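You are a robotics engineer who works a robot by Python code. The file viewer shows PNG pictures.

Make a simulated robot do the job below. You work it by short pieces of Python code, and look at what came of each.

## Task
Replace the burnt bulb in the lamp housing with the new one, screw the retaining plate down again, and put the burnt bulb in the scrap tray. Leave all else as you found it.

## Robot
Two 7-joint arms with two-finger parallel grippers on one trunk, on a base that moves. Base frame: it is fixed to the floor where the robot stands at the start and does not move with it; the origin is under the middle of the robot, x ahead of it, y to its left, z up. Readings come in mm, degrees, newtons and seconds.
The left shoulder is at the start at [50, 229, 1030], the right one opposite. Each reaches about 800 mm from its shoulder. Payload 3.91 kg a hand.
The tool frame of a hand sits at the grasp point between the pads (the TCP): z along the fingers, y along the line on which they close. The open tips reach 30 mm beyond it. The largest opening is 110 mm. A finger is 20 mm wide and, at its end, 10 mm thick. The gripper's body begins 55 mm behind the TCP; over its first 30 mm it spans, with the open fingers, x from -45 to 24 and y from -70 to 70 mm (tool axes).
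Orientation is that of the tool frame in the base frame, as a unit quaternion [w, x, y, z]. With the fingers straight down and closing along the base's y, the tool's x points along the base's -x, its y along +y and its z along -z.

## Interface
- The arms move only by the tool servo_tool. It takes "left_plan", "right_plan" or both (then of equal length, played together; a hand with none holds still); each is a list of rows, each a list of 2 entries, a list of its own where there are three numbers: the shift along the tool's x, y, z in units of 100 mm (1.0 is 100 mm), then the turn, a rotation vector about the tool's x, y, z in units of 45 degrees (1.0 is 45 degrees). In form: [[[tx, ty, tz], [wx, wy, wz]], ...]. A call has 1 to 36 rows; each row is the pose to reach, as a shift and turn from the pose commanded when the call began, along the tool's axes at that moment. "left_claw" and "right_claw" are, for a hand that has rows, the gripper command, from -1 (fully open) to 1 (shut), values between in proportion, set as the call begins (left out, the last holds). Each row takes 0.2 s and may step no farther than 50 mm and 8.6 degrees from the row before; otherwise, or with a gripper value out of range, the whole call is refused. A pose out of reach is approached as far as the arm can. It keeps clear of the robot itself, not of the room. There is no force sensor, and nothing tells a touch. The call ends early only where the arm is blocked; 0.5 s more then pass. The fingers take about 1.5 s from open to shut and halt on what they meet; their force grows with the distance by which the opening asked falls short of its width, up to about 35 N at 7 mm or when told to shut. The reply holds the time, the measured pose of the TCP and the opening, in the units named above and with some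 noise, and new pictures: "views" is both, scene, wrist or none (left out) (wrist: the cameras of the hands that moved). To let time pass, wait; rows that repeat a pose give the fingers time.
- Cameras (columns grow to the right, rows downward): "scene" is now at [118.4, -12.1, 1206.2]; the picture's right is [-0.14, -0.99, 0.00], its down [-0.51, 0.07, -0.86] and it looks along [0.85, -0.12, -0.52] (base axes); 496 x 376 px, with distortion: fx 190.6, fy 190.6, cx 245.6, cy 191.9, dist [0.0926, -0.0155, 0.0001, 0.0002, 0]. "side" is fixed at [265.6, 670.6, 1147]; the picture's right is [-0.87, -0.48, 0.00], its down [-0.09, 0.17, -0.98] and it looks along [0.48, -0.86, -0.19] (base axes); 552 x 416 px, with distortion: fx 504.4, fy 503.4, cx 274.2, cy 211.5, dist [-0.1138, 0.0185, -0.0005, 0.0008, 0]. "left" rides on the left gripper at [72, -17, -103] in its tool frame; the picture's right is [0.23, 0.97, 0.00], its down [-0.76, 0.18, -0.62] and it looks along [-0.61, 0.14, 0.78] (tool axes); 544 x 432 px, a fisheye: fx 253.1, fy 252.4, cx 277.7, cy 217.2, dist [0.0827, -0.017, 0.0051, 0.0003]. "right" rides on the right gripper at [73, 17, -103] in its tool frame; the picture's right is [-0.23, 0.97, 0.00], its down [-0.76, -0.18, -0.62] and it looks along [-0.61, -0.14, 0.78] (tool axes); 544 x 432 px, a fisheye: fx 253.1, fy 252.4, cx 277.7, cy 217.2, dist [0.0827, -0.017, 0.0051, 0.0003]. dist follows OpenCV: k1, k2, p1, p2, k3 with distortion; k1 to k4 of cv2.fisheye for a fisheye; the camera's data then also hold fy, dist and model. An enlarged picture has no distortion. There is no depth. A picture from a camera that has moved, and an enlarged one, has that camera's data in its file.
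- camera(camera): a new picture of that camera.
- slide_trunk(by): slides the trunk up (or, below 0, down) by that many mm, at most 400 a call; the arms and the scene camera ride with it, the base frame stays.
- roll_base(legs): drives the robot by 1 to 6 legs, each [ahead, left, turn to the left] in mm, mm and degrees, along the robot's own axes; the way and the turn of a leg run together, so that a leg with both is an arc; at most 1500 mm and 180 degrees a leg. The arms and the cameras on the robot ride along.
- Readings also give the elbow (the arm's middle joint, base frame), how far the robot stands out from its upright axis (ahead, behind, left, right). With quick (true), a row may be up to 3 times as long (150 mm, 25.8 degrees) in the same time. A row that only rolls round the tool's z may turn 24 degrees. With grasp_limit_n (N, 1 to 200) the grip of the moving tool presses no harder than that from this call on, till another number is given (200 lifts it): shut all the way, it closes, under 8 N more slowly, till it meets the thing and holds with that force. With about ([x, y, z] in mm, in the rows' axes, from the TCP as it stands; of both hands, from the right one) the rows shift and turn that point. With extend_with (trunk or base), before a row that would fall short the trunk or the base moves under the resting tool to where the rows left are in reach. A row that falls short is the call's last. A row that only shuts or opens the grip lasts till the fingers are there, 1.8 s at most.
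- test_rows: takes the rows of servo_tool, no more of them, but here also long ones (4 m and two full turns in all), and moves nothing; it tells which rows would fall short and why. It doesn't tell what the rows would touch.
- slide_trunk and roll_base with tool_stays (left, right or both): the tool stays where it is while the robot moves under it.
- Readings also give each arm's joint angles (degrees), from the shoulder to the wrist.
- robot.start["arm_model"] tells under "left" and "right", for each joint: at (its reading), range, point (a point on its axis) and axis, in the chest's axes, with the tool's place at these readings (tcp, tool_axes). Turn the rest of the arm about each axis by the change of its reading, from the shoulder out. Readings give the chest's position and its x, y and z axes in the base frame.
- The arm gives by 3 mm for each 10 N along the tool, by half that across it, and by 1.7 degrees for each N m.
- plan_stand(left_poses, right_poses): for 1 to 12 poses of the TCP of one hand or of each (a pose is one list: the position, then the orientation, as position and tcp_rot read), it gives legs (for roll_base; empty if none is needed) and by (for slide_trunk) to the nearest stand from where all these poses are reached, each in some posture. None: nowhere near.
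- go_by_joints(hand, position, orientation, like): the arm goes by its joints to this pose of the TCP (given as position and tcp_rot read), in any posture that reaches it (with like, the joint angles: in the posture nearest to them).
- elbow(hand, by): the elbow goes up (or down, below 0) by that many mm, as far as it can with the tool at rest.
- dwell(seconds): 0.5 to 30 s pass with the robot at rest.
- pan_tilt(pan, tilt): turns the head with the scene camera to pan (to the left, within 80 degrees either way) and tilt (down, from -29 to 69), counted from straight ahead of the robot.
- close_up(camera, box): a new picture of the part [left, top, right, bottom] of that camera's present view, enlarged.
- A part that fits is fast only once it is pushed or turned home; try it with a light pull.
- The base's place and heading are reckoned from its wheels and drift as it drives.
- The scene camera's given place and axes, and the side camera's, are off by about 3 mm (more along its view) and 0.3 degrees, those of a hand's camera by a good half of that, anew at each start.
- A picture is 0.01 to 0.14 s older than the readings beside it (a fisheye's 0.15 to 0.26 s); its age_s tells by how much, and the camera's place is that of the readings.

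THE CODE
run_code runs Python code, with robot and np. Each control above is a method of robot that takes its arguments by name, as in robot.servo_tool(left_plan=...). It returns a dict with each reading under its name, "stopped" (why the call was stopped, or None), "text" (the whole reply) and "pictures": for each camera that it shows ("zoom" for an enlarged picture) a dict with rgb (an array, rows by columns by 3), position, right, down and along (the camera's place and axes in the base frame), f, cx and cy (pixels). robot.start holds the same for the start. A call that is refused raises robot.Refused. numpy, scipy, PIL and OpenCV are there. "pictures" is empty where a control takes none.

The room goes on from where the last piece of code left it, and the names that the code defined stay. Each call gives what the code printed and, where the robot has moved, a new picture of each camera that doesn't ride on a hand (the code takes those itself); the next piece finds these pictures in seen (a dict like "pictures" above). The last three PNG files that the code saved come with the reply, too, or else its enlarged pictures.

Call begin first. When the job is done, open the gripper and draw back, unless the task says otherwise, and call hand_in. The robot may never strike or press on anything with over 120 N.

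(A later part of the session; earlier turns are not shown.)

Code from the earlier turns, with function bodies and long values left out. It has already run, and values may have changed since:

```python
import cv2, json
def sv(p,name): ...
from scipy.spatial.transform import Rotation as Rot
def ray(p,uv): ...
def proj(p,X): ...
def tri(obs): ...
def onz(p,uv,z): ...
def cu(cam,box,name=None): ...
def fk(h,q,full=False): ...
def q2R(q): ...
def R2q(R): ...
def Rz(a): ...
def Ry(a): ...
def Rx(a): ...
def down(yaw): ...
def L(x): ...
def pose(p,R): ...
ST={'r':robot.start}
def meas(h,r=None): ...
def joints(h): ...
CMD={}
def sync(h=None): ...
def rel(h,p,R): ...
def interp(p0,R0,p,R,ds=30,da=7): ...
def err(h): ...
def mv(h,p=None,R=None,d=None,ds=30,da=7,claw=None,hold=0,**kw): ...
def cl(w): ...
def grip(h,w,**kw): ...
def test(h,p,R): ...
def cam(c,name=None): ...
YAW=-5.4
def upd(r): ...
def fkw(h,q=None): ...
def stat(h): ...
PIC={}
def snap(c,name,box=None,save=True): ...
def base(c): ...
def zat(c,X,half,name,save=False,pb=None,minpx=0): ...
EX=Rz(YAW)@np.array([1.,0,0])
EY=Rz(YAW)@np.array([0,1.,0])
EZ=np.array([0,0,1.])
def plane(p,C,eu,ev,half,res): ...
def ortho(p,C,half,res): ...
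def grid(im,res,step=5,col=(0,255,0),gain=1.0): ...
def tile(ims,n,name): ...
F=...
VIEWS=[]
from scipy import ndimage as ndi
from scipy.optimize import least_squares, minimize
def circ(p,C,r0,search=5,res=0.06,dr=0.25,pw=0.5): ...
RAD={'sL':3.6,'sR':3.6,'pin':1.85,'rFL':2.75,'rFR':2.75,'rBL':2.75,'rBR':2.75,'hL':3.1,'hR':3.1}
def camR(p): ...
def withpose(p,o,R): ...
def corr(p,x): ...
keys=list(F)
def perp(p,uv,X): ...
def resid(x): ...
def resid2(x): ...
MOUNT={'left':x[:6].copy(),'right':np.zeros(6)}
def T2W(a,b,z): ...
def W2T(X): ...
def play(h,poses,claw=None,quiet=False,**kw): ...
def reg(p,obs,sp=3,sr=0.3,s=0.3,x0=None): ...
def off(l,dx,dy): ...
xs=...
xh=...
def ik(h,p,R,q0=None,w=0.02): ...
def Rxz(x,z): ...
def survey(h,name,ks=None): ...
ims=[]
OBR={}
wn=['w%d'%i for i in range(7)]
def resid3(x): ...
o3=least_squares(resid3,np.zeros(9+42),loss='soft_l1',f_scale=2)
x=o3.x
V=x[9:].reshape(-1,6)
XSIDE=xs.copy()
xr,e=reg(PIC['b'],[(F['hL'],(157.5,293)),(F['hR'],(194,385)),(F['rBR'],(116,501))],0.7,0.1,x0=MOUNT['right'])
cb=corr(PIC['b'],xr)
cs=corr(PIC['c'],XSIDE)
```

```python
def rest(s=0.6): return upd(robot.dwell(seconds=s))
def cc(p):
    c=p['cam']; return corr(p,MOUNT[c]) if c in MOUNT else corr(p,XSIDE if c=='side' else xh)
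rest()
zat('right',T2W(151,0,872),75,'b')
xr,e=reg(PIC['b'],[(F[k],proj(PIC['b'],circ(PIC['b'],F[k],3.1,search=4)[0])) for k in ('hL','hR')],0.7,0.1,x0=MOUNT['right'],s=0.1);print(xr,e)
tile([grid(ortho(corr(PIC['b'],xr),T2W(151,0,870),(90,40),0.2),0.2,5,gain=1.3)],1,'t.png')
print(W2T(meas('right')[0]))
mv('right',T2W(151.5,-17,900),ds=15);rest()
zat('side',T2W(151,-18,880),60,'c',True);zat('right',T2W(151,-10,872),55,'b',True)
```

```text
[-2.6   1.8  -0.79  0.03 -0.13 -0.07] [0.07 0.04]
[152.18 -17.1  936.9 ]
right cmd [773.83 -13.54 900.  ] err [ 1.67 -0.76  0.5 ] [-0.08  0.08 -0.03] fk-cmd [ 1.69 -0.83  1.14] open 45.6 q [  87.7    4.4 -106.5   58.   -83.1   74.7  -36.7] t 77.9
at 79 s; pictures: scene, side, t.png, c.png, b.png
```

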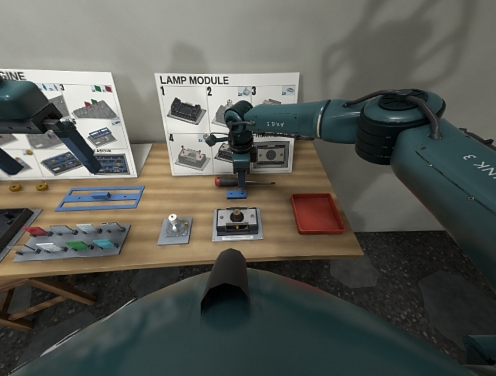

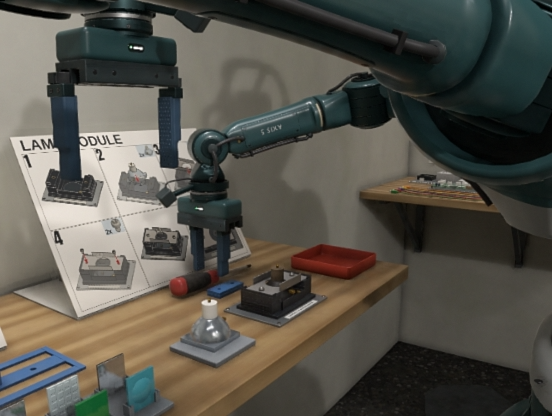

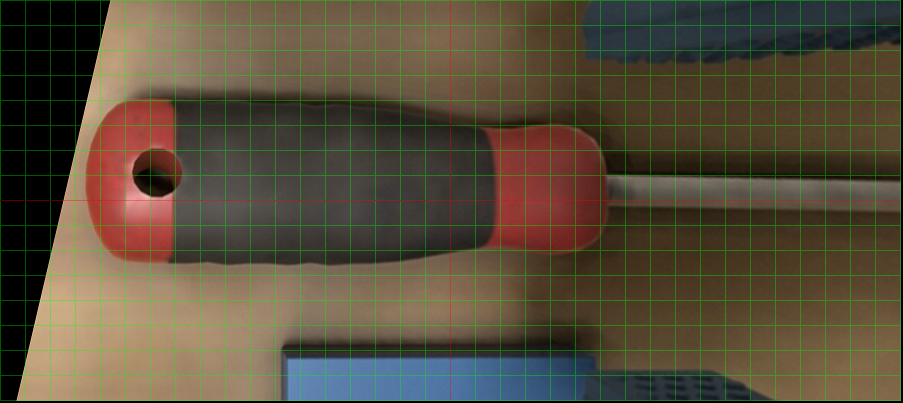

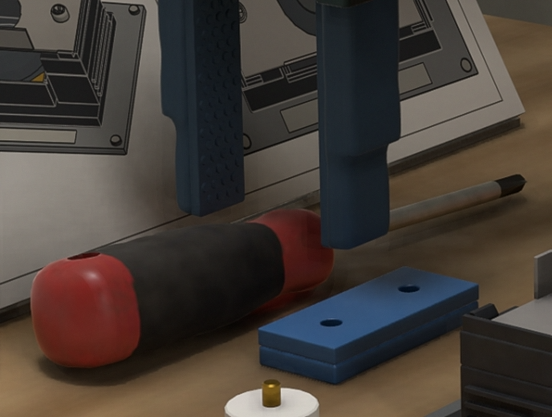

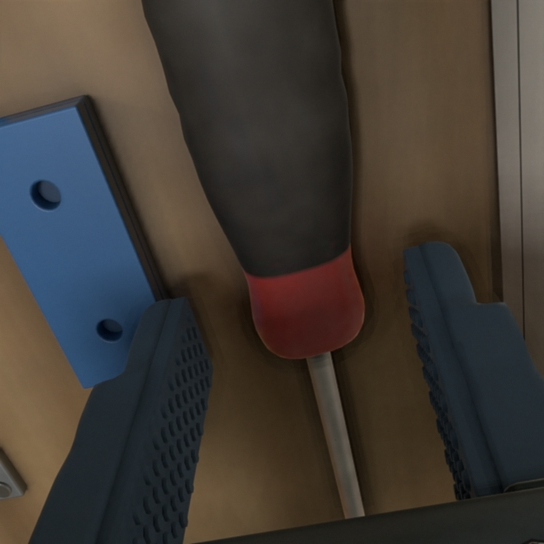

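```python
grip('right',40)
mv('right',T2W(152,-18,887),down(YAW-91.2),ds=6);rest()
zat('side',T2W(151,-18,875),50,'a',True)
play('right',[CMD['right']],1.0,grasp_limit_n=15)
play('right',[CMD['right']]*3,1.0,grasp_limit_n=200)
PICK_SD=(CMD['right'][0].copy(),CMD['right'][1].copy(),meas('right'))
mv('right',d=[0,0,25],ds=8);rest()
zat('side',T2W(151,-18,895),100,'b',True);snap('right','c')
```

```text
right cmd [773.83 -13.54 900.  ] err [ 1.67 -0.76  1.  ] [-0.16  0.01 -0.03] fk-cmd [ 1.06 -0.89  0.68] open 39.8 q [  87.7    4.4 -106.6   58.1  -83.1   74.7  -36.7] t 79.1
right cmd [774.23 -14.58 887.  ] err [2.07 0.38 1.5 ] [-0.16  0.01  0.11] fk-cmd [ 1.74 -1.36  0.68] open 39.8 q [  86.3    4.  -107.    56.7  -83.5   73.7  -36.2] t 80.1
right cmd [774.23 -14.58 887.  ] err [1.97 0.38 2.  ] [-0.16  0.01  0.11] fk-cmd [ 1.83 -0.9   1.55] open 27.0 q [  86.4    4.  -107.    56.8  -83.5   73.7  -36.2] t 81.7
right cmd [774.23 -14.58 887.  ] err [1.97 0.38 2.  ] [-0.16  0.01  0.11] fk-cmd [ 1.83 -0.9   1.55] open 26.2 q [  86.4    4.  -107.    56.8  -83.5   73.7  -36.2] t 82.4
right cmd [774.23 -14.58 912.  ] err [-0.03  0.38  2.3 ] [-0.16  0.01  0.11] fk-cmd [0.63 0.12 2.3 ] open 26.2 q [  89.     4.9 -105.9   59.1  -82.6   75.9  -35.2] t 83.7
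at 84 s; pictures: scene, side, a.png, b.png, c.png
```

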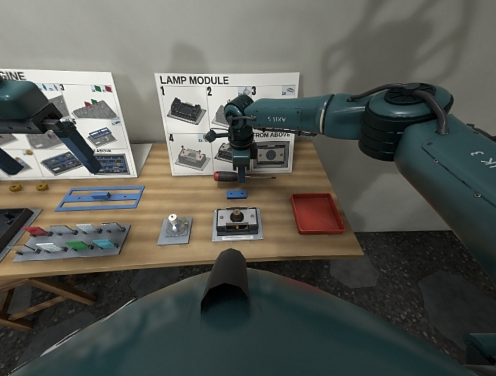

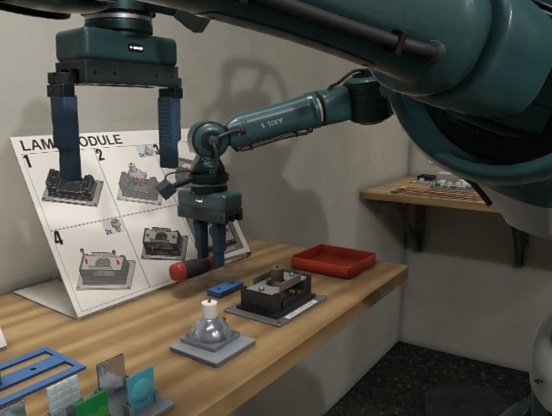

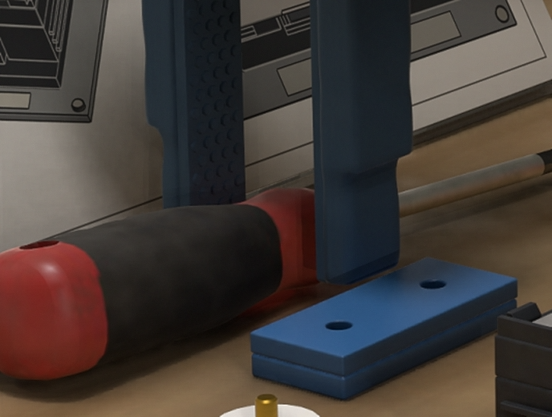

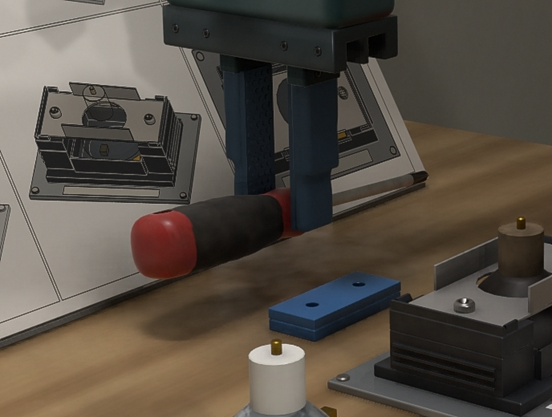

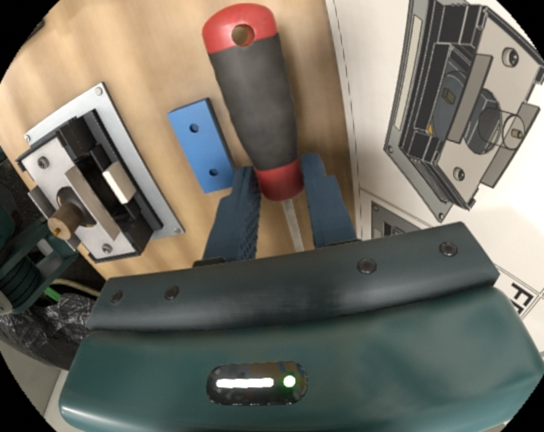

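```python
def Rax(a,deg): return Rot.from_rotvec(np.array(a,float)/np.linalg.norm(a)*deg,degrees=True).as_matrix()
mv('right',T2W(120,-25,990),ds=20)
RH=Rax(EX,-4.4)@down(YAW-90)
mv('right',T2W(30,-70,1060),RH,ds=20)
RL=Rxz(EZ,-EY)
test('left',T2W(30,120,1040),RL)
mv('left',T2W(30,230,1080),Rax(EX,-30)@down(YAW+45),da=8)
mv('left',T2W(30,120,1040),RL,da=8)
upd(robot.pan_tilt(pan=-3,tilt=45))
rest()
snap('left','a');zat('scene',T2W(30,-70,1040),130,'b',True);zat('side',T2W(30,-70,1040),100,'c',True)
```

```text
right cmd [741.72 -18.54 990.  ] err [ 1.98 -0.06  2.2 ] [-0.16  0.01  0.11] fk-cmd [ 1.29 -0.05  2.78] open 26.2 q [  97.6   11.3 -102.5   73.5  -79.7   81.8  -27.9] t 85.8
right cmd [ 647.88  -54.87 1060.  ] err [ 1.72 -0.03  0.3 ] [ 0.01 -0.22 -0.35] fk-cmd [ 0.64 -0.    0.66] open 26.2 q [ 109.9   23.2 -101.7   99.8  -73.9   87.8  -15.6] t 87.7
every row is in reach
left cmd [ 676.12  243.8  1080.  ] err [ 0.78  0.7  -0.7 ] [ 0.03 -0.02 -0.02] fk-cmd [-0.4   1.47 -2.93] open 110.0 q [101.2  66.8 -92.8 106.7 -60.4  76.7 -96.5] t 89.4
left cmd [ 665.76  134.29 1040.  ] err [ 1.14  0.61 -0.8 ] [-0.05  0.06 -0.04] fk-cmd [ 0.35 -0.48  0.4 ] open 110.0 q [  67.    61.7  -86.6  102.2   -2.3   49.9 -108.5] t 92.4
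at 94 s; pictures: scene, side, a.png, b.png, c.png
```

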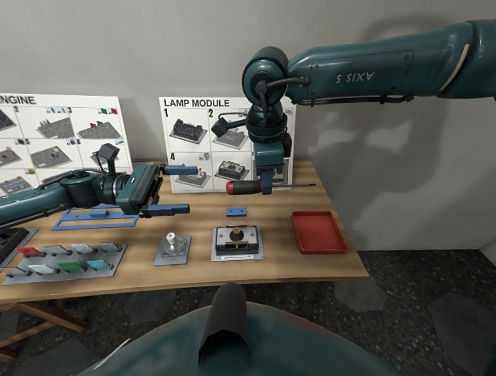

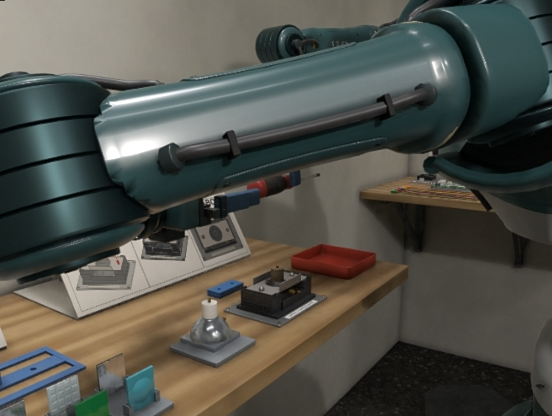

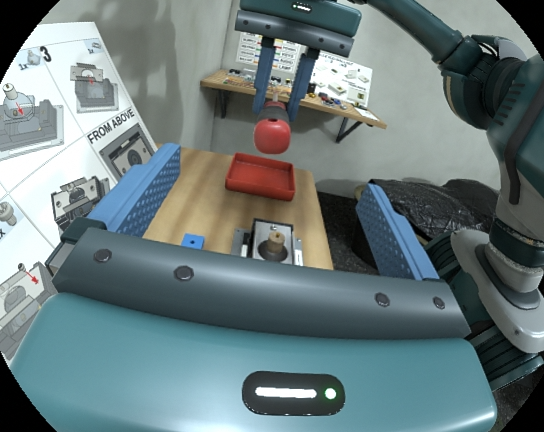

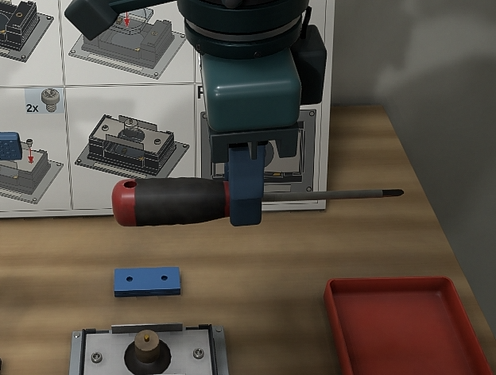

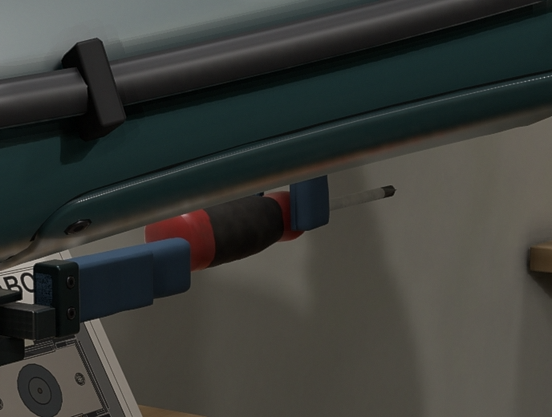

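```python
print(W2T(ST['r']['left_elbow']),W2T(meas('left')[0]),W2T(meas('right')[0]))
def regscene(name='hs',ks=('rFL','rFR','rBL','rBR','hL','hR'),show=False):
    global xh
    pb=base('scene');obs=[];ims=[]
    for k in ks:
        p=zat('scene',F[k],14,'tmp',pb=pb,minpx=64)
        X,r_,im=circ(corr(p,xh),F[k],RAD[k],search=4,res=0.1,dr=0.15);obs.append((F[k],proj(corr(p,xh),X)));ims.append(im)
        obs[-1]=(F[k],proj(pb,onz(p,obs[-1][1],F[k][2])))
    x,e=reg(pb,obs,sp=1.0,sr=0.15,s=0.15,x0=xh);print('scene reg',x,e)
    if show: tile(ims,6,'reg.png')
    return x
xh1=regscene(show=True)
zat('right',T2W(30,-30,1040),70,'r1')
C=T2W(31,-80,1040)
tile([grid(ortho(cc(PIC['r1']),C,(120,25),0.2),0.2,5,gain=1.3),grid(plane(corr(PIC['b'],xh1),C,-EY,-EZ,(120,30),0.2),0.2,5,gain=1.6),grid(plane(cc(PIC['c']),C,-EY,-EZ,(120,25),0.2),0.2,5,gain=1.8)],1,'t.png')
```

```text
[-198.4   487.95 1118.2 ] [  31.16  120.82 1039.  ] [  31.71  -69.87 1060.5 ]
scene reg [ 1.57 -7.98  2.52 -0.16 -0.07 -0.33] [0.12 0.3  0.53 0.32 0.19 0.17]
at 94 s; pictures: reg.png, t.png
```

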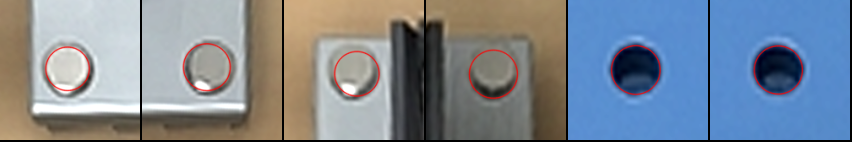

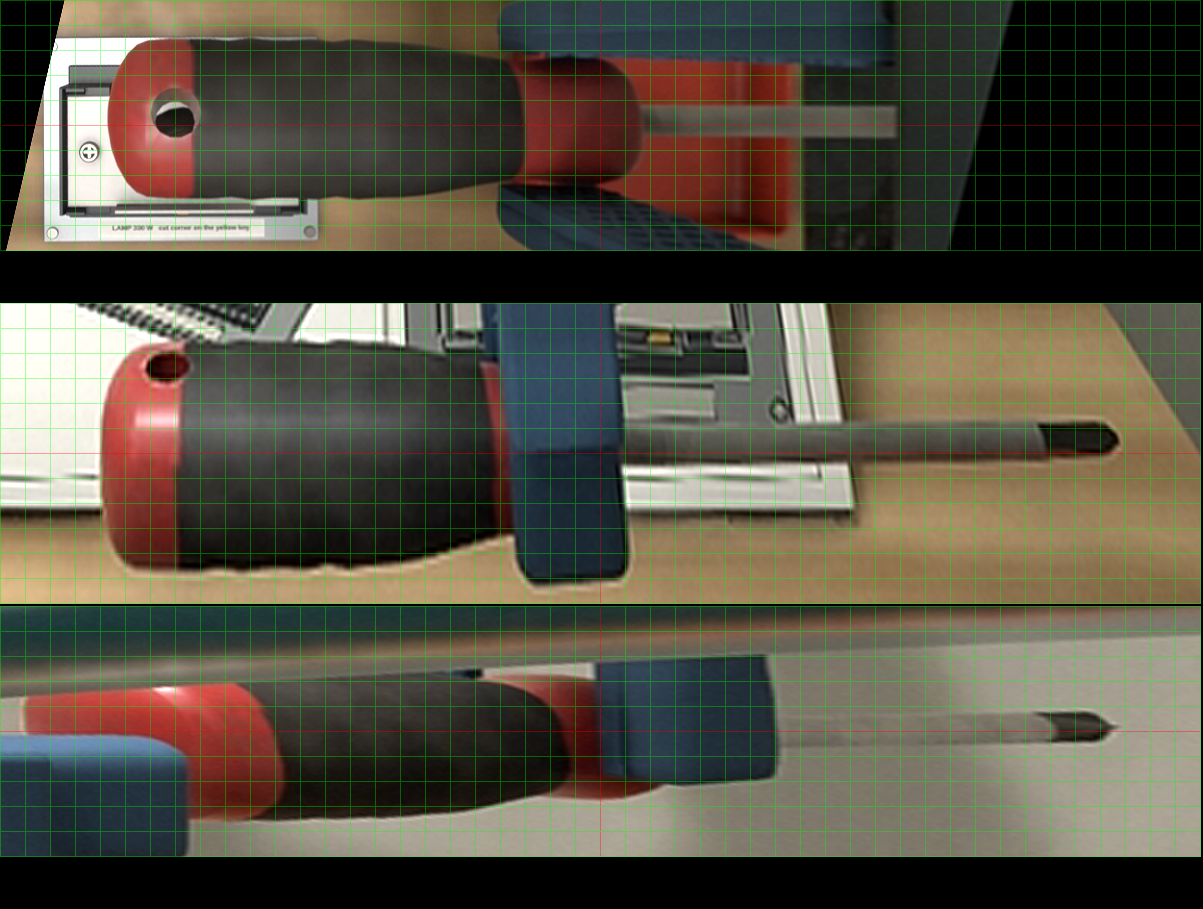

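```python
RL=Rxz(EZ,-EY+EZ*np.tan(np.radians(0.85))-EX*0.003)
mv('left',T2W(31.5,60,1038),RL,claw=cl(55),ds=20)
mv('left',T2W(31.5,-17,1039),ds=12);rest()
xh1=regscene()
zat('right',T2W(30,-30,1040),70,'r1');zat('scene',T2W(30,-70,1040),130,'s1');zat('side',T2W(30,-70,1040),100,'s2');zat('left',T2W(30,-30,1040),60,'l1',True)
C=T2W(31,-80,1040)
tile([grid(ortho(cc(PIC['r1']),C,(120,45),0.2),0.2,5,gain=1.3),grid(plane(corr(PIC['s1'],xh1),C,-EY,-EZ,(120,50),0.2),0.2,5,gain=1.6),grid(plane(cc(PIC['s2']),C,-EY,-EZ,(120,25),0.2),0.2,5,gain=1.8)],1,'t.png')
```

```text
left cmd [ 661.61   74.41 1038.  ] err [-1.21 -0.31 -1.3 ] [ 0.22  0.   -0.1 ] fk-cmd [-0.4  -0.3  -1.04] open 54.8 q [  65.    53.8  -85.9  103.3   -2.9   41.2 -109.4] t 95.2
left cmd [ 654.36   -2.24 1039.  ] err [-1.86 -0.86 -0.7 ] [0.1  0.01 0.01] fk-cmd [-2.2  -0.2  -1.14] open 54.8 q [  65.8   43.   -86.7  103.1   -3.7   30.7 -108.7] t 97.0
scene reg [ 1.13 -6.85  3.7  -0.09 -0.03 -0.28] [0.42 0.29 0.18 0.19 0.06 0.1 ]
at 98 s; pictures: scene, side, l1.png, t.png
```

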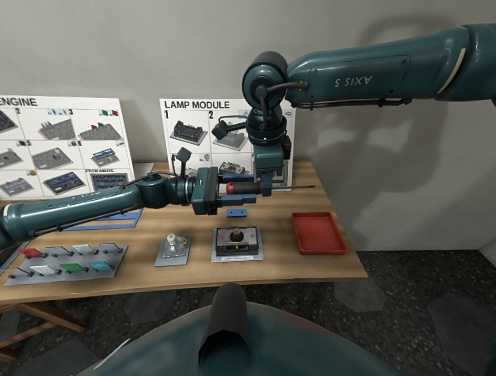

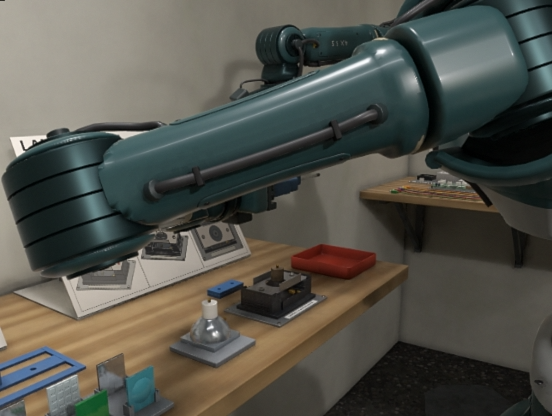

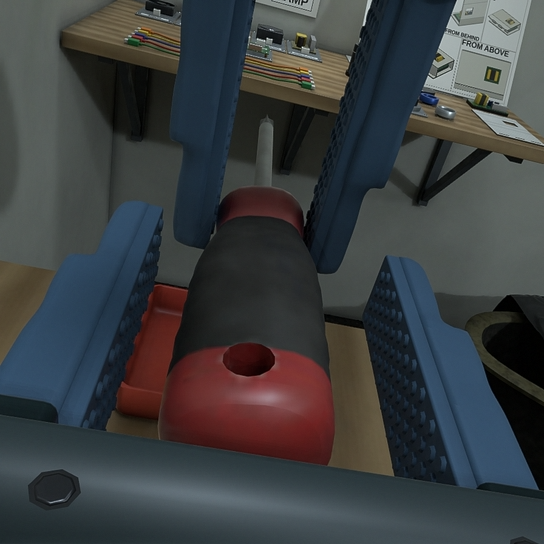

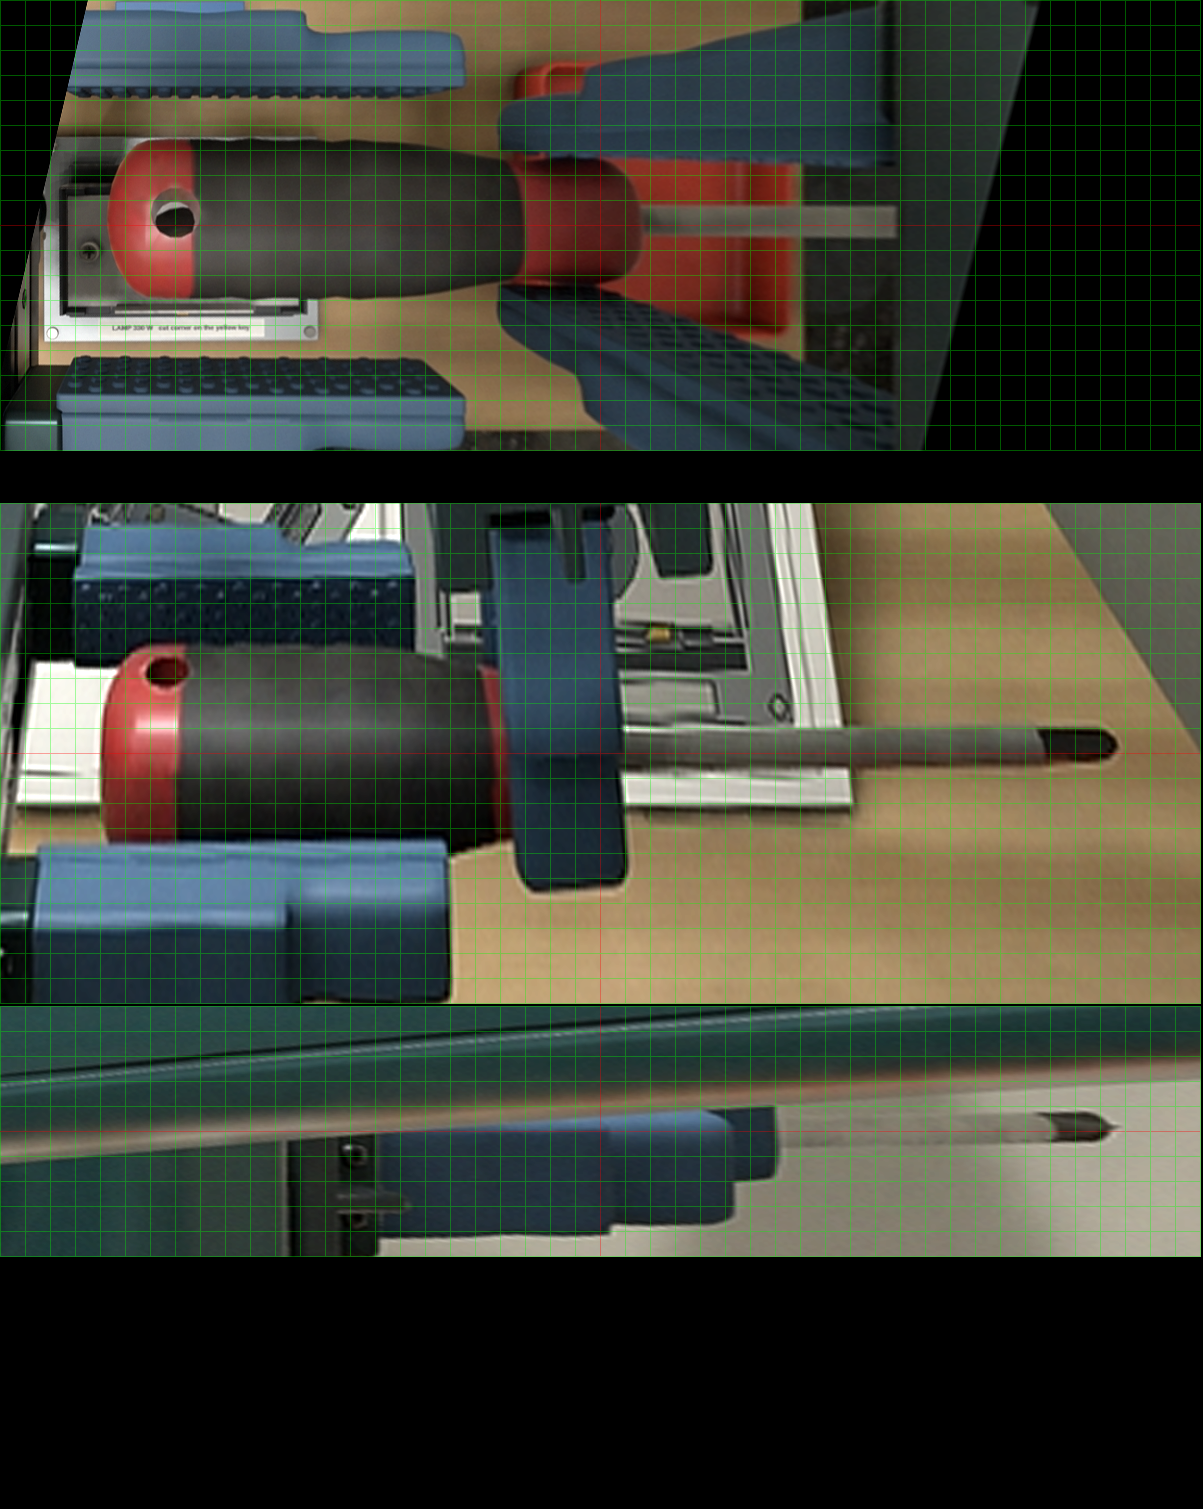

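```python
cr,cH,cS,cL=cc(PIC['r1']),corr(PIC['s1'],xh1),cc(PIC['s2']),cc(PIC['l1'])
pl,Rl=meas('left');print(W2T(pl))
ims=[]
for a in (29+27.4,29-27.4):
    C=T2W(a,-20,1040)
    ims.append(grid(plane(cH,C,-EY,-EZ,(50,25),0.2),0.2,5,gain=1.6))
    ims.append(grid(plane(cL,C,-EY,-EZ,(50,25),0.2),0.2,5,gain=1.6))
C=T2W(29-27.4-10,-20,1040)
ims.append(grid(plane(cS,C,-EY,-EZ,(50,25),0.2),0.2,5,gain=2))
ims.append(grid(plane(cH,C,-EY,-EZ,(50,25),0.2),0.2,5,gain=2))
C=T2W(32.3,-140,1040)
ims.append(grid(plane(cS,C,-EY,-EZ,(50,25),0.2),0.2,5,gain=2))
ims.append(grid(plane(cH,C,-EY,-EZ,(50,25),0.2),0.2,5,gain=2))
tile(ims,2,'t.png')
```

```text
[  29.5   -17.75 1038.3 ]
at 98 s; pictures: t.png
```

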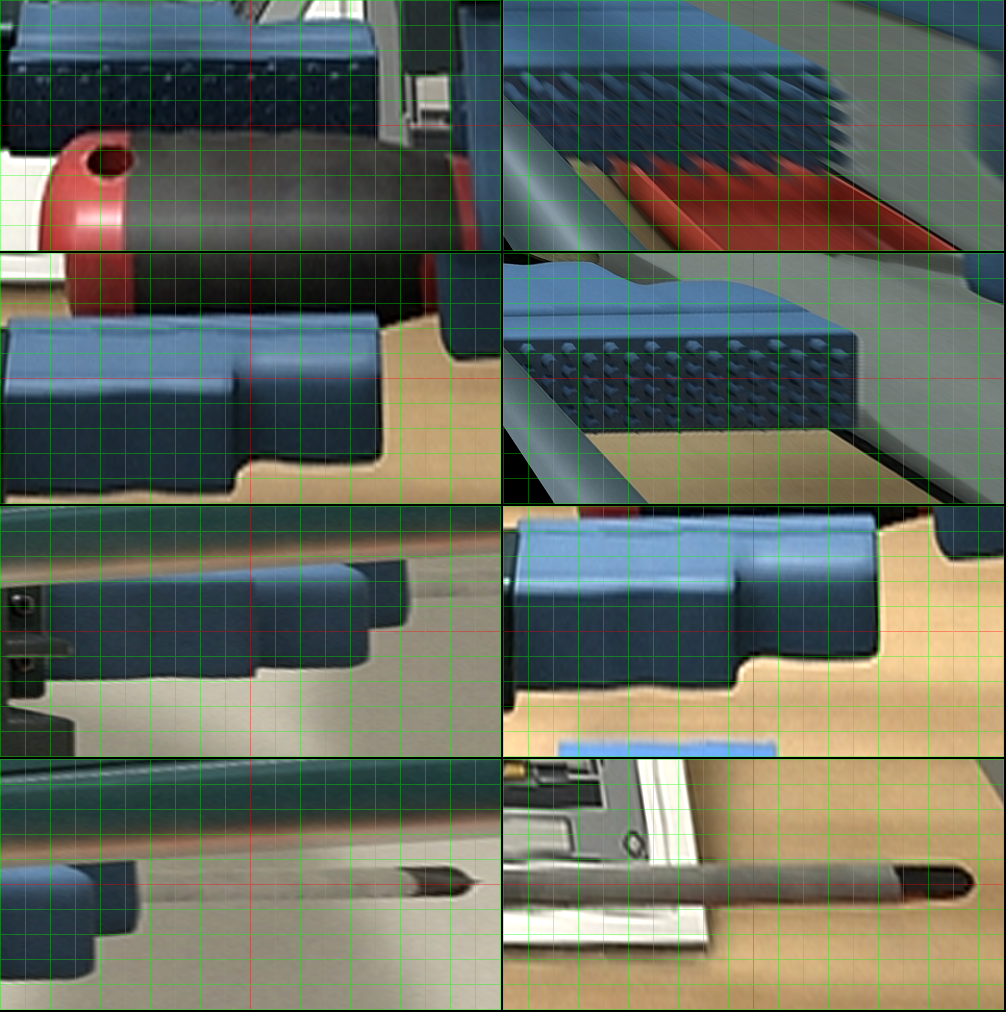

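```python
mv('left',d=3*EX-4*EZ+3*EY,ds=12);rest()
xh1=regscene()
zat('right',T2W(30,-30,1040),70,'r1');zat('scene',T2W(30,-70,1040),130,'s1');zat('side',T2W(30,-70,1040),100,'s2');zat('left',T2W(30,-30,1040),60,'l1')
cr,cH,cS,cL=cc(PIC['r1']),corr(PIC['s1'],xh1),cc(PIC['s2']),cc(PIC['l1'])
pl,Rl=meas('left');print(W2T(pl))
ims=[]
for a in (32.3+27.4,32.3-27.4):
    C=T2W(a,-20,1040)
    ims.append(grid(plane(cH,C,-EY,-EZ,(50,25),0.2),0.2,5,gain=1.6))
    ims.append(grid(plane(cL,C,-EY,-EZ,(50,25),0.2),0.2,5,gain=1.6))
C=T2W(32.3-27.4-10,-20,1040)
ims.append(grid(plane(cS,C,-EY,-EZ,(50,25),0.2),0.2,5,gain=2))
ims.append(grid(plane(cH,T2W(32.3,-20,1040),-EY,-EZ,(50,25),0.2),0.2,5,gain=2))
C=T2W(32.3,-140,1040)
ims.append(grid(plane(cS,C,-EY,-EZ,(50,25),0.2),0.2,5,gain=2))
ims.append(grid(plane(cH,C,-EY,-EZ,(50,25),0.2),0.2,5,gain=2))
tile(ims,2,'t.png')
tile([grid(ortho(cr,T2W(32.3,-40,1039),(70,45),0.15),0.15,5,gain=1.3)],1,'u.png')
```

```text
left cmd [ 657.63    0.46 1035.  ] err [-1.13 -0.56 -1.4 ] [ 0.05  0.07 -0.04] fk-cmd [-0.74 -0.07 -0.99] open 54.8 q [  65.5   42.9  -86.6  101.8   -3.8   31.9 -108.9] t 98.2
scene reg [ 0.69 -7.05  3.5  -0.09 -0.   -0.4 ] [0.28 0.49 0.2  0.59 0.11 0.09]
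[  33.24  -14.88 1033.5 ]
at 99 s; pictures: scene, side, t.png, u.png
```

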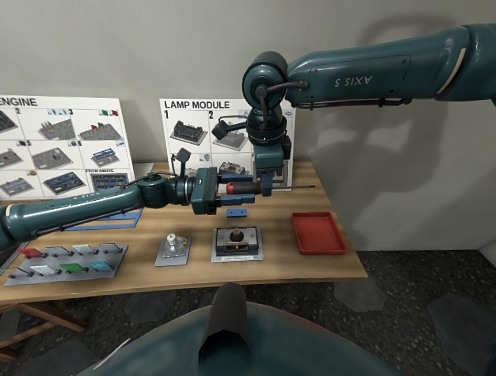

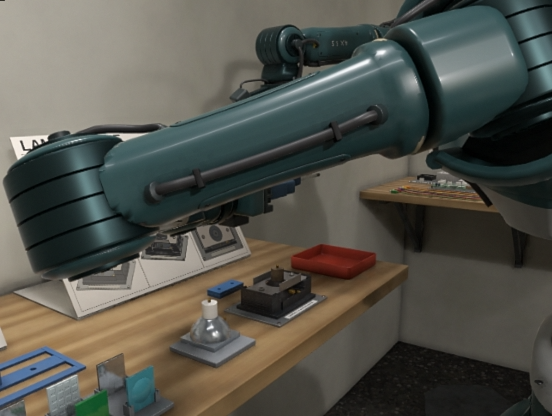

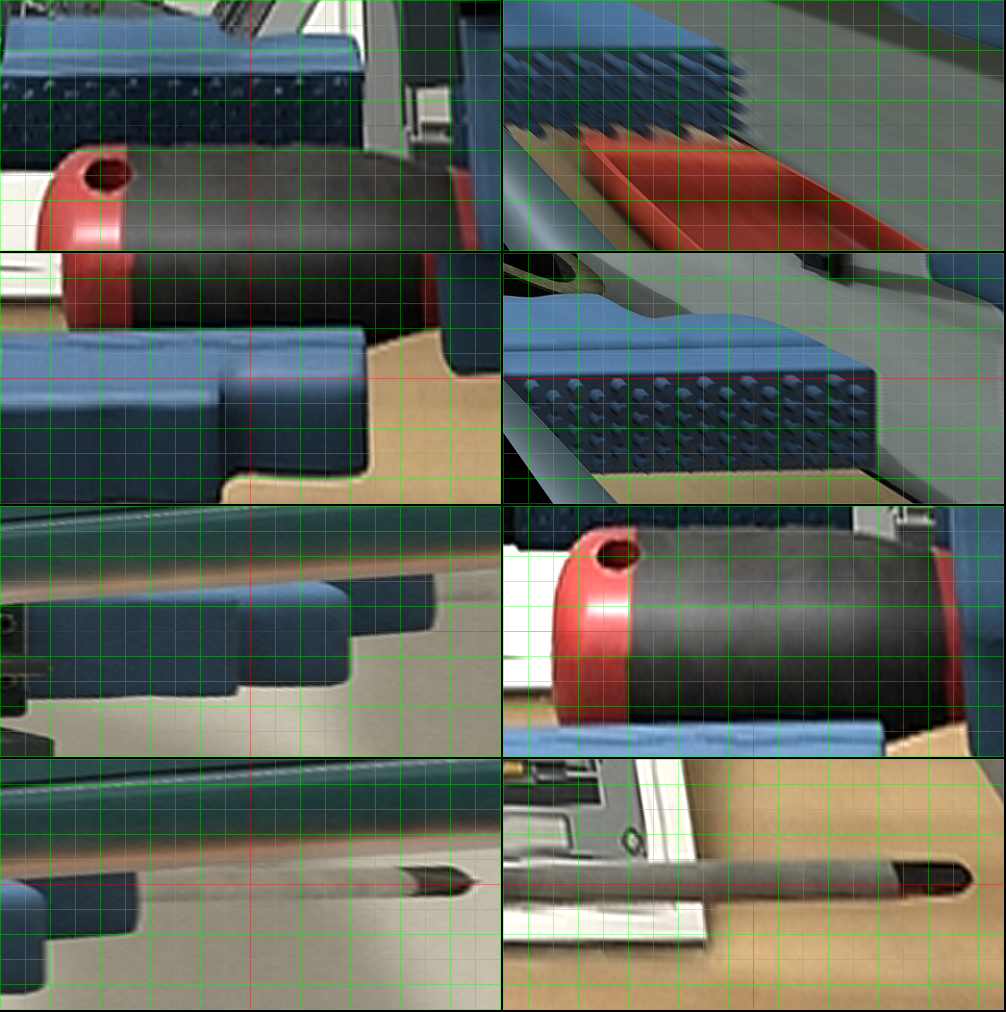

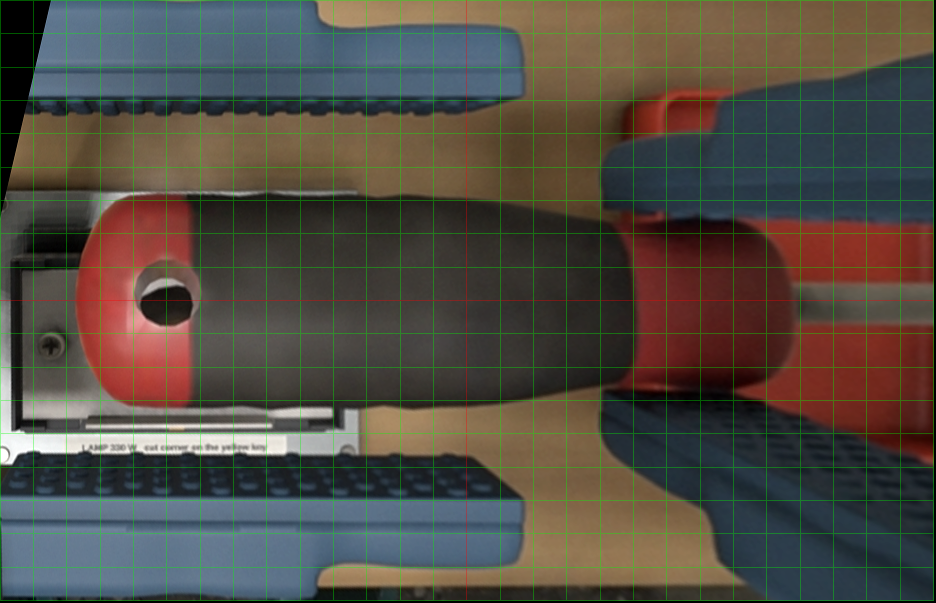

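```python
mv('left',d=-1.3*EX-1.0*EZ,ds=12);rest()
HAND={k:(CMD[k][0].copy(),CMD[k][1].copy(),meas(k),joints(k)) for k in CMD}
play('left',[CMD['left']],1.0,grasp_limit_n=12)
play('left',[CMD['left']]*3,1.0,grasp_limit_n=200)
grip('right',50)
mv('right',d=[0,0,50],ds=15)
mv('right',T2W(-20,-260,1150),down(YAW-90))
rest()
zat('scene',T2W(30,-70,1040),130,'s1');zat('side',T2W(30,-70,1040),100,'s2');zat('left',T2W(30,-70,1040),70,'l1',True)
cH,cS=corr(PIC['s1'],xh1),cc(PIC['s2'])
C=T2W(32.3,-80,1040)
tile([grid(plane(cH,C,-EY,-EZ,(120,30),0.2),0.2,5,gain=1.6),grid(plane(cS,C,-EY,-EZ,(120,25),0.2),0.2,5,gain=1.8)],1,'t.png')
```

```text
left cmd [ 656.34    0.58 1034.  ] err [-0.14  0.22 -1.2 ] [ 0.22  0.   -0.1 ] fk-cmd [-0.91  0.07 -1.62] open 54.8 q [  65.2   43.   -86.6  102.    -3.8   31.8 -109.1] t 99.3
left cmd [ 656.34    0.58 1034.  ] err [-0.34  0.02 -1.4 ] [ 0.22  0.   -0.1 ] fk-cmd [-1.03 -0.3  -0.74] open 33.3 q [  65.2   43.   -86.5  102.1   -3.8   31.7 -109.1] t 102.2
left cmd [ 656.34    0.58 1034.  ] err [-0.54  0.02 -1.4 ] [0.28 0.06 0.18] fk-cmd [-1.63 -0.13 -1.96] open 32.7 q [  65.    43.1  -86.5  102.3   -3.8   31.4 -109.2] t 102.8
right cmd [ 647.88  -54.87 1060.  ] err [ 2.02 -0.23  0.2 ] [-0.   -0.37 -0.02] fk-cmd [2.14 0.06 0.38] open 50.4 q [ 109.5   23.2 -101.9   99.9  -74.4   87.4  -15.8] t 103.6
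right cmd [ 647.88  -54.87 1110.  ] err [1.32 0.17 1.3 ] [ 0.   -0.37  0.06] fk-cmd [1.06 0.6  1.28] open 50.4 q [113.6  23.  -98.2  97.3 -69.9  92.8 -17.3] t 104.8
right cmd [ 580.22 -239.32 1150.  ] err [-0.12 -0.28  0.6 ] [-0.02 -0.32  0.13] fk-cmd [ 0.89 -0.58  2.44] open 50.4 q [120.3  60.2 -95.3 114.6 -67.6 102.5 -33.7] t 106.6
at 107 s; pictures: scene, side, l1.png, t.png
```

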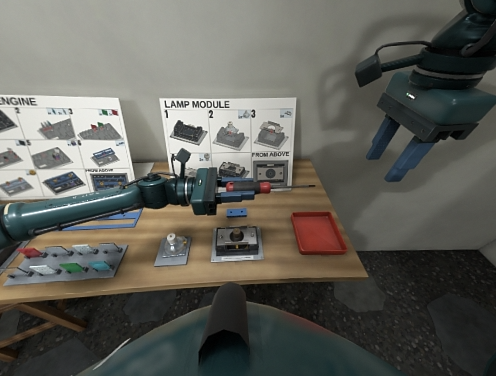

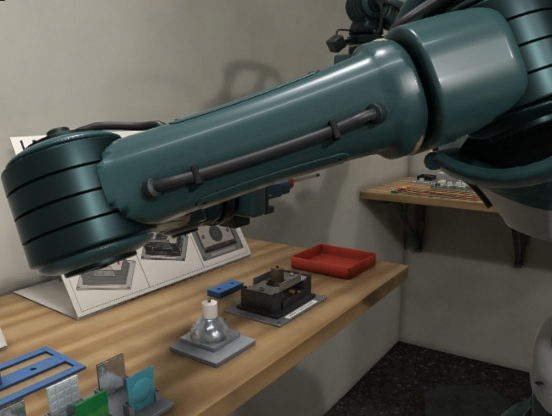

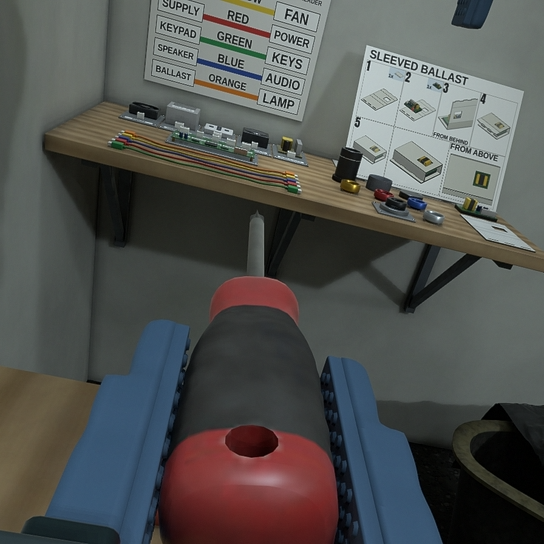

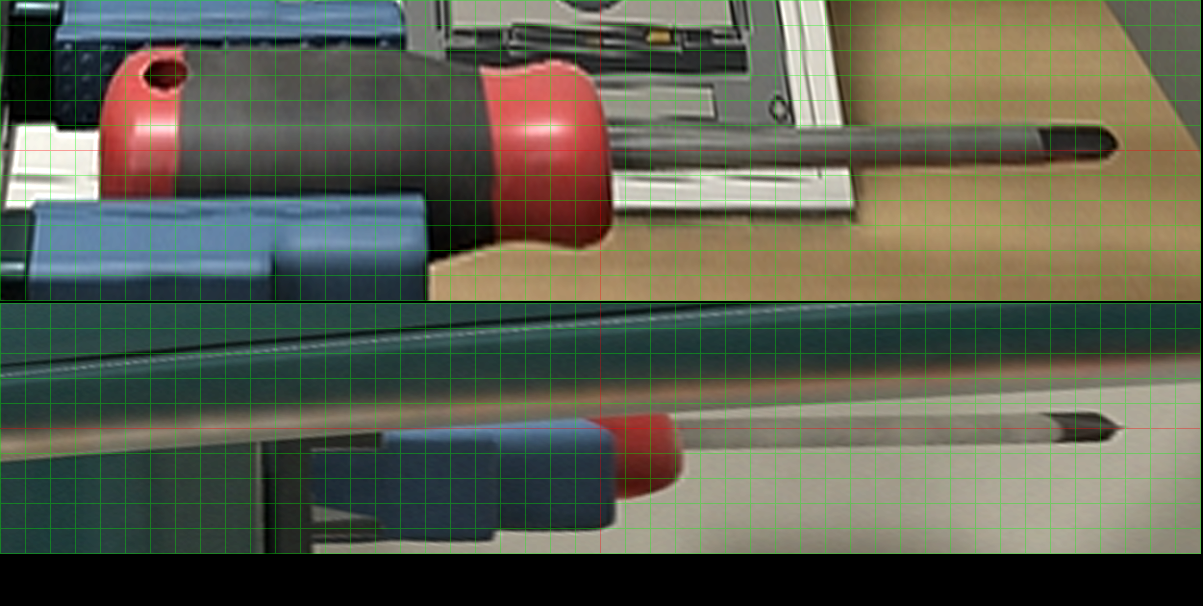

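```python
mv('left',T2W(20,20,1130),Rax(EX,20)@CMD['left'][1],da=8)
mv('left',T2W(0,42,1125),down(YAW+90),da=7)
upd(robot.pan_tilt(pan=-1,tilt=52))
rest()
print(ST['r']['text'])
zat('side',T2W(0,42,930),50,'a',True);zat('scene',T2W(0,42,930),50,'b',True);snap('left','c')
```

```text
left cmd [ 646.4    35.67 1130.  ] err [-1.8   0.83  1.  ] [ 0.38 -0.04  0.16] fk-cmd [-1.29  1.13 -0.4 ] open 32.7 q [ 107.    49.9 -109.1  113.5  -14.6   29.9  -75.2] t 108.4
left cmd [ 628.56   59.46 1125.  ] err [-1.56 -1.36 -2.2 ] [ 0.16 -0.01 -0.03] fk-cmd [-0.69 -0.27 -2.44] open 32.7 q [ 143.2   12.4 -128.9  102.5  -39.1   66.1  -30.6] t 111.1
clock: 112.7
left_position: [626.9, 58.2, 1122.8]
left_tcp_rot: [0.001, -0.672, 0.741, -0.001]
left_opening: 32.7
left_joint angles: [143.2, 12.5, -128.9, 102.5, -39.1, 66.1, -30.7]
left_elbow: [495.5, 310.4, 1419.0]
right_position: [580.3, -239.4, 1150.7]
right_tcp_rot: [0.003, 0.739, 0.674, 0.0]
right_opening: 50.4
right_joint angles: [120.3, 60.0, -95.3, 114.5, -67.5, 102.7, -33.6]
right_elbow: [385.4, -453.1, 1270.4]
trunk travel left (down, up): [-404.0, 99.0]
robot x, y, heading: [230.2, 50.6, -5.0]
stands out: [453.0, 295.0, 344.0, 551.0]
chest position: [229.1, 50.3, 1182.6]
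chest axes: [[0.9959, -0.0905, -0.0001], [0.0905, 0.9959, 0.0], [0.0001, 0.0, 1.0]]
head pan, tilt: [-1.0, 52.0]
at 113 s; pictures: scene, side, a.png, b.png, c.png
```

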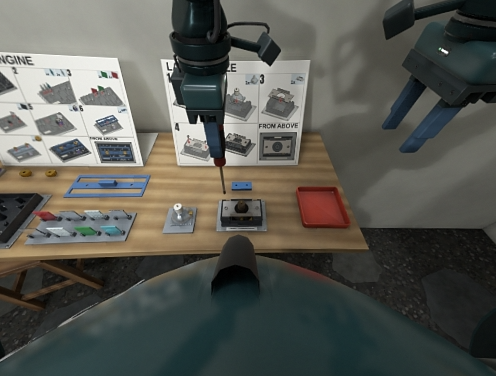

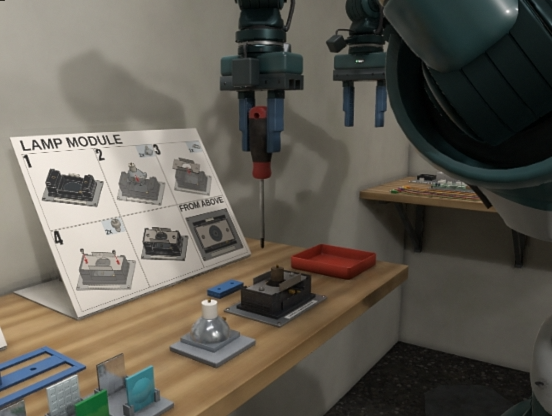

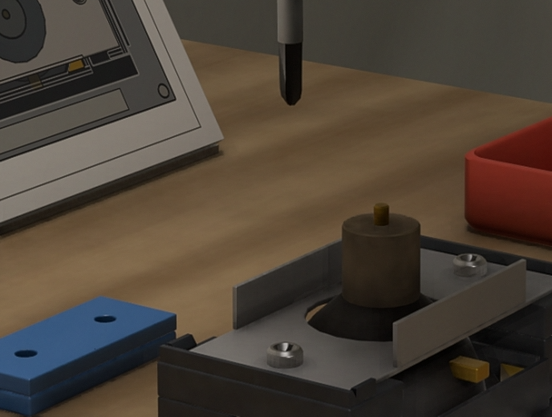

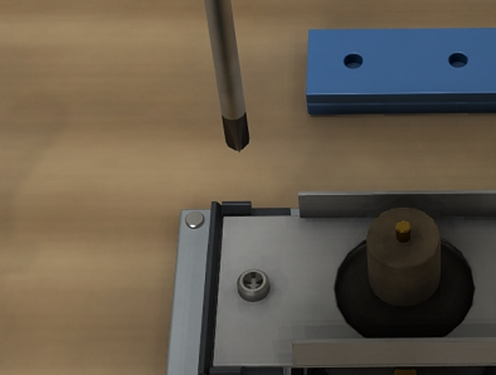

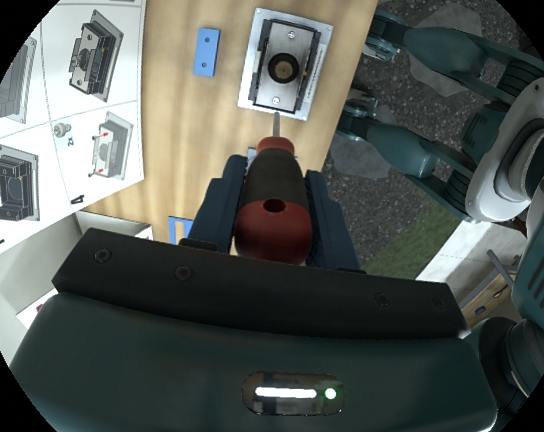

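```python
def hdir(p,X):
    v=np.array(X,float)-p['position'];v[2]=0;v/=np.linalg.norm(v);return v,np.array([v[1],-v[0],0])
def shaft(p,X0,z0=8,z1=55,search=5,res=0.08):
    v,u=hdir(p,X0);hw=search+6;hh=(z1+12)/2
    C=np.array(X0,float)+EZ*(z1-hh)
    im=plane(p,C,u,-EZ,(hw,hh),res);g=ndi.gaussian_filter(np.sqrt(im.astype(float)+4),(3,1.2,0))
    gx=np.linalg.norm(np.gradient(g,axis=1),axis=2)**0.6
    H,W=gx.shape;zs=np.arange(z0,z1,0.5);rows=(z1-zs)/res;c=(W-1)/2
    def sc(o,s,w):
        x=c+(np.asarray(o)[...,None]+s*zs)/res;r=rows+0*x
        a=ndi.map_coordinates(gx,[r,x-w/res],order=1).mean(-1);b=ndi.map_coordinates(gx,[r,x+w/res],order=1).mean(-1)
        return np.sqrt(a*b)
    os_=np.arange(-search,search,0.1);best=None
    for s in np.arange(-0.04,0.041,0.005):
        t=sc(os_,s,3.0);i=t.argmax()
        if best is None or t[i]>best[0]: best=(t[i],os_[i],s)
    o=minimize(lambda x:-sc(x[0],x[1]/50,x[2]),[best[1],best[2]*50,3.0],method='Nelder-Mead',options={'initial_simplex':np.array([best[1],best[2]*50,3.0])+np.r_[np.zeros((1,3)),np.eye(3)*0.1]}).x
    vis=np.clip(im*2.0,0,255).astype(np.uint8).copy()
    for sg in(-1,1):
        cv2.line(vis,(int((c+(o[0]+o[1]/50*z1+sg*(o[2]+.5))/res)*16),0),(int((c+(o[0]+sg*(o[2]+.5))/res)*16),int(z1/res*16)),(0,255,0),1,cv2.LINE_AA,4)
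    cv2.line(vis,(0,int(z1/res)),(W,int(z1/res)),(255,0,0),1)
    A=np.array(X0)+u*o[0];B=np.array(X0)+u*(o[0]+o[1])+EZ*50
    n=np.cross(A-p['position'],B-p['position']);n/=np.linalg.norm(n)
    return n,n@A,vis
REF={}
SBOX={}
def fixpics():
    if not SBOX:
        for c,X,wh in (('side',T2W(35,10,905),(104,78)),('scene',T2W(35,10,905),(92,70))):
            pb=base(c);uv=proj(pb,X);SBOX[c]=[uv[0]-wh[0]/2,uv[1]-wh[1]/2,uv[0]+wh[0]/2,uv[1]+wh[1]/2]
    return snap('side','fs',SBOX['side'],False),snap('scene','fh',SBOX['scene'],False)
ps,ph=fixpics();tile([ps['rgb'],ph['rgb']],2,'t.png');print(SBOX)
ims=[]
for p in (ps,ph):
    for k in keys:
        try:
            X,r_,im=circ(cc(p),F[k],RAD[k],search=3,res=0.08,dr=0.1);ims.append(im);print(p['cam'],k,W2T(X)-W2T(F[k]),round(r_,2))
        except Exception as e: print(e)
tile(ims,9,'u.png')
```

```text
{'side': [np.float64(201.6919703640691), np.float64(232.21817607940125), np.float64(305.6919703640691), np.float64(310.21817607940125)], 'scene': [np.float64(192.21477584004887), np.float64(158.0202628332568), np.float64(284.2147758400489), np.float64(228.0202628332568)]}
side sL [0.2  0.14 0.  ] 3.53
side sR [ 0.45 -0.26  0.  ] 3.65
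side pin [-1.45  2.65  0.  ] 2.0
side rFL [3. 3. 0.] 2.65
side rFR [3. 3. 0.] 2.65
side rBL [-1.91  2.97  0.  ] 2.54
side rBR [-2.7  -0.75  0.  ] 2.91
side hL [ 0.45 -0.54  0.  ] 2.9
side hR [ 0.54 -0.58  0.  ] 2.88
scene sL [0.76 0.44 0.  ] 3.57
scene sR [0.79 0.59 0.  ] 3.57
scene pin [-2.44  0.33  0.  ] 1.66
scene rFL [ 5.   -1.75  0.  ] 0.0
scene rFR [ 3.48 -3.21  0.  ] -0.0
scene rBL [0.33 0.76 0.  ] 2.73
scene rBR [-0.19  0.75  0.  ] 2.73
scene hL [0.3  0.41 0.  ] 2.91
scene hR [0.28 0.55 0.  ] 2.92
at 113 s; pictures: t.png, u.png
```

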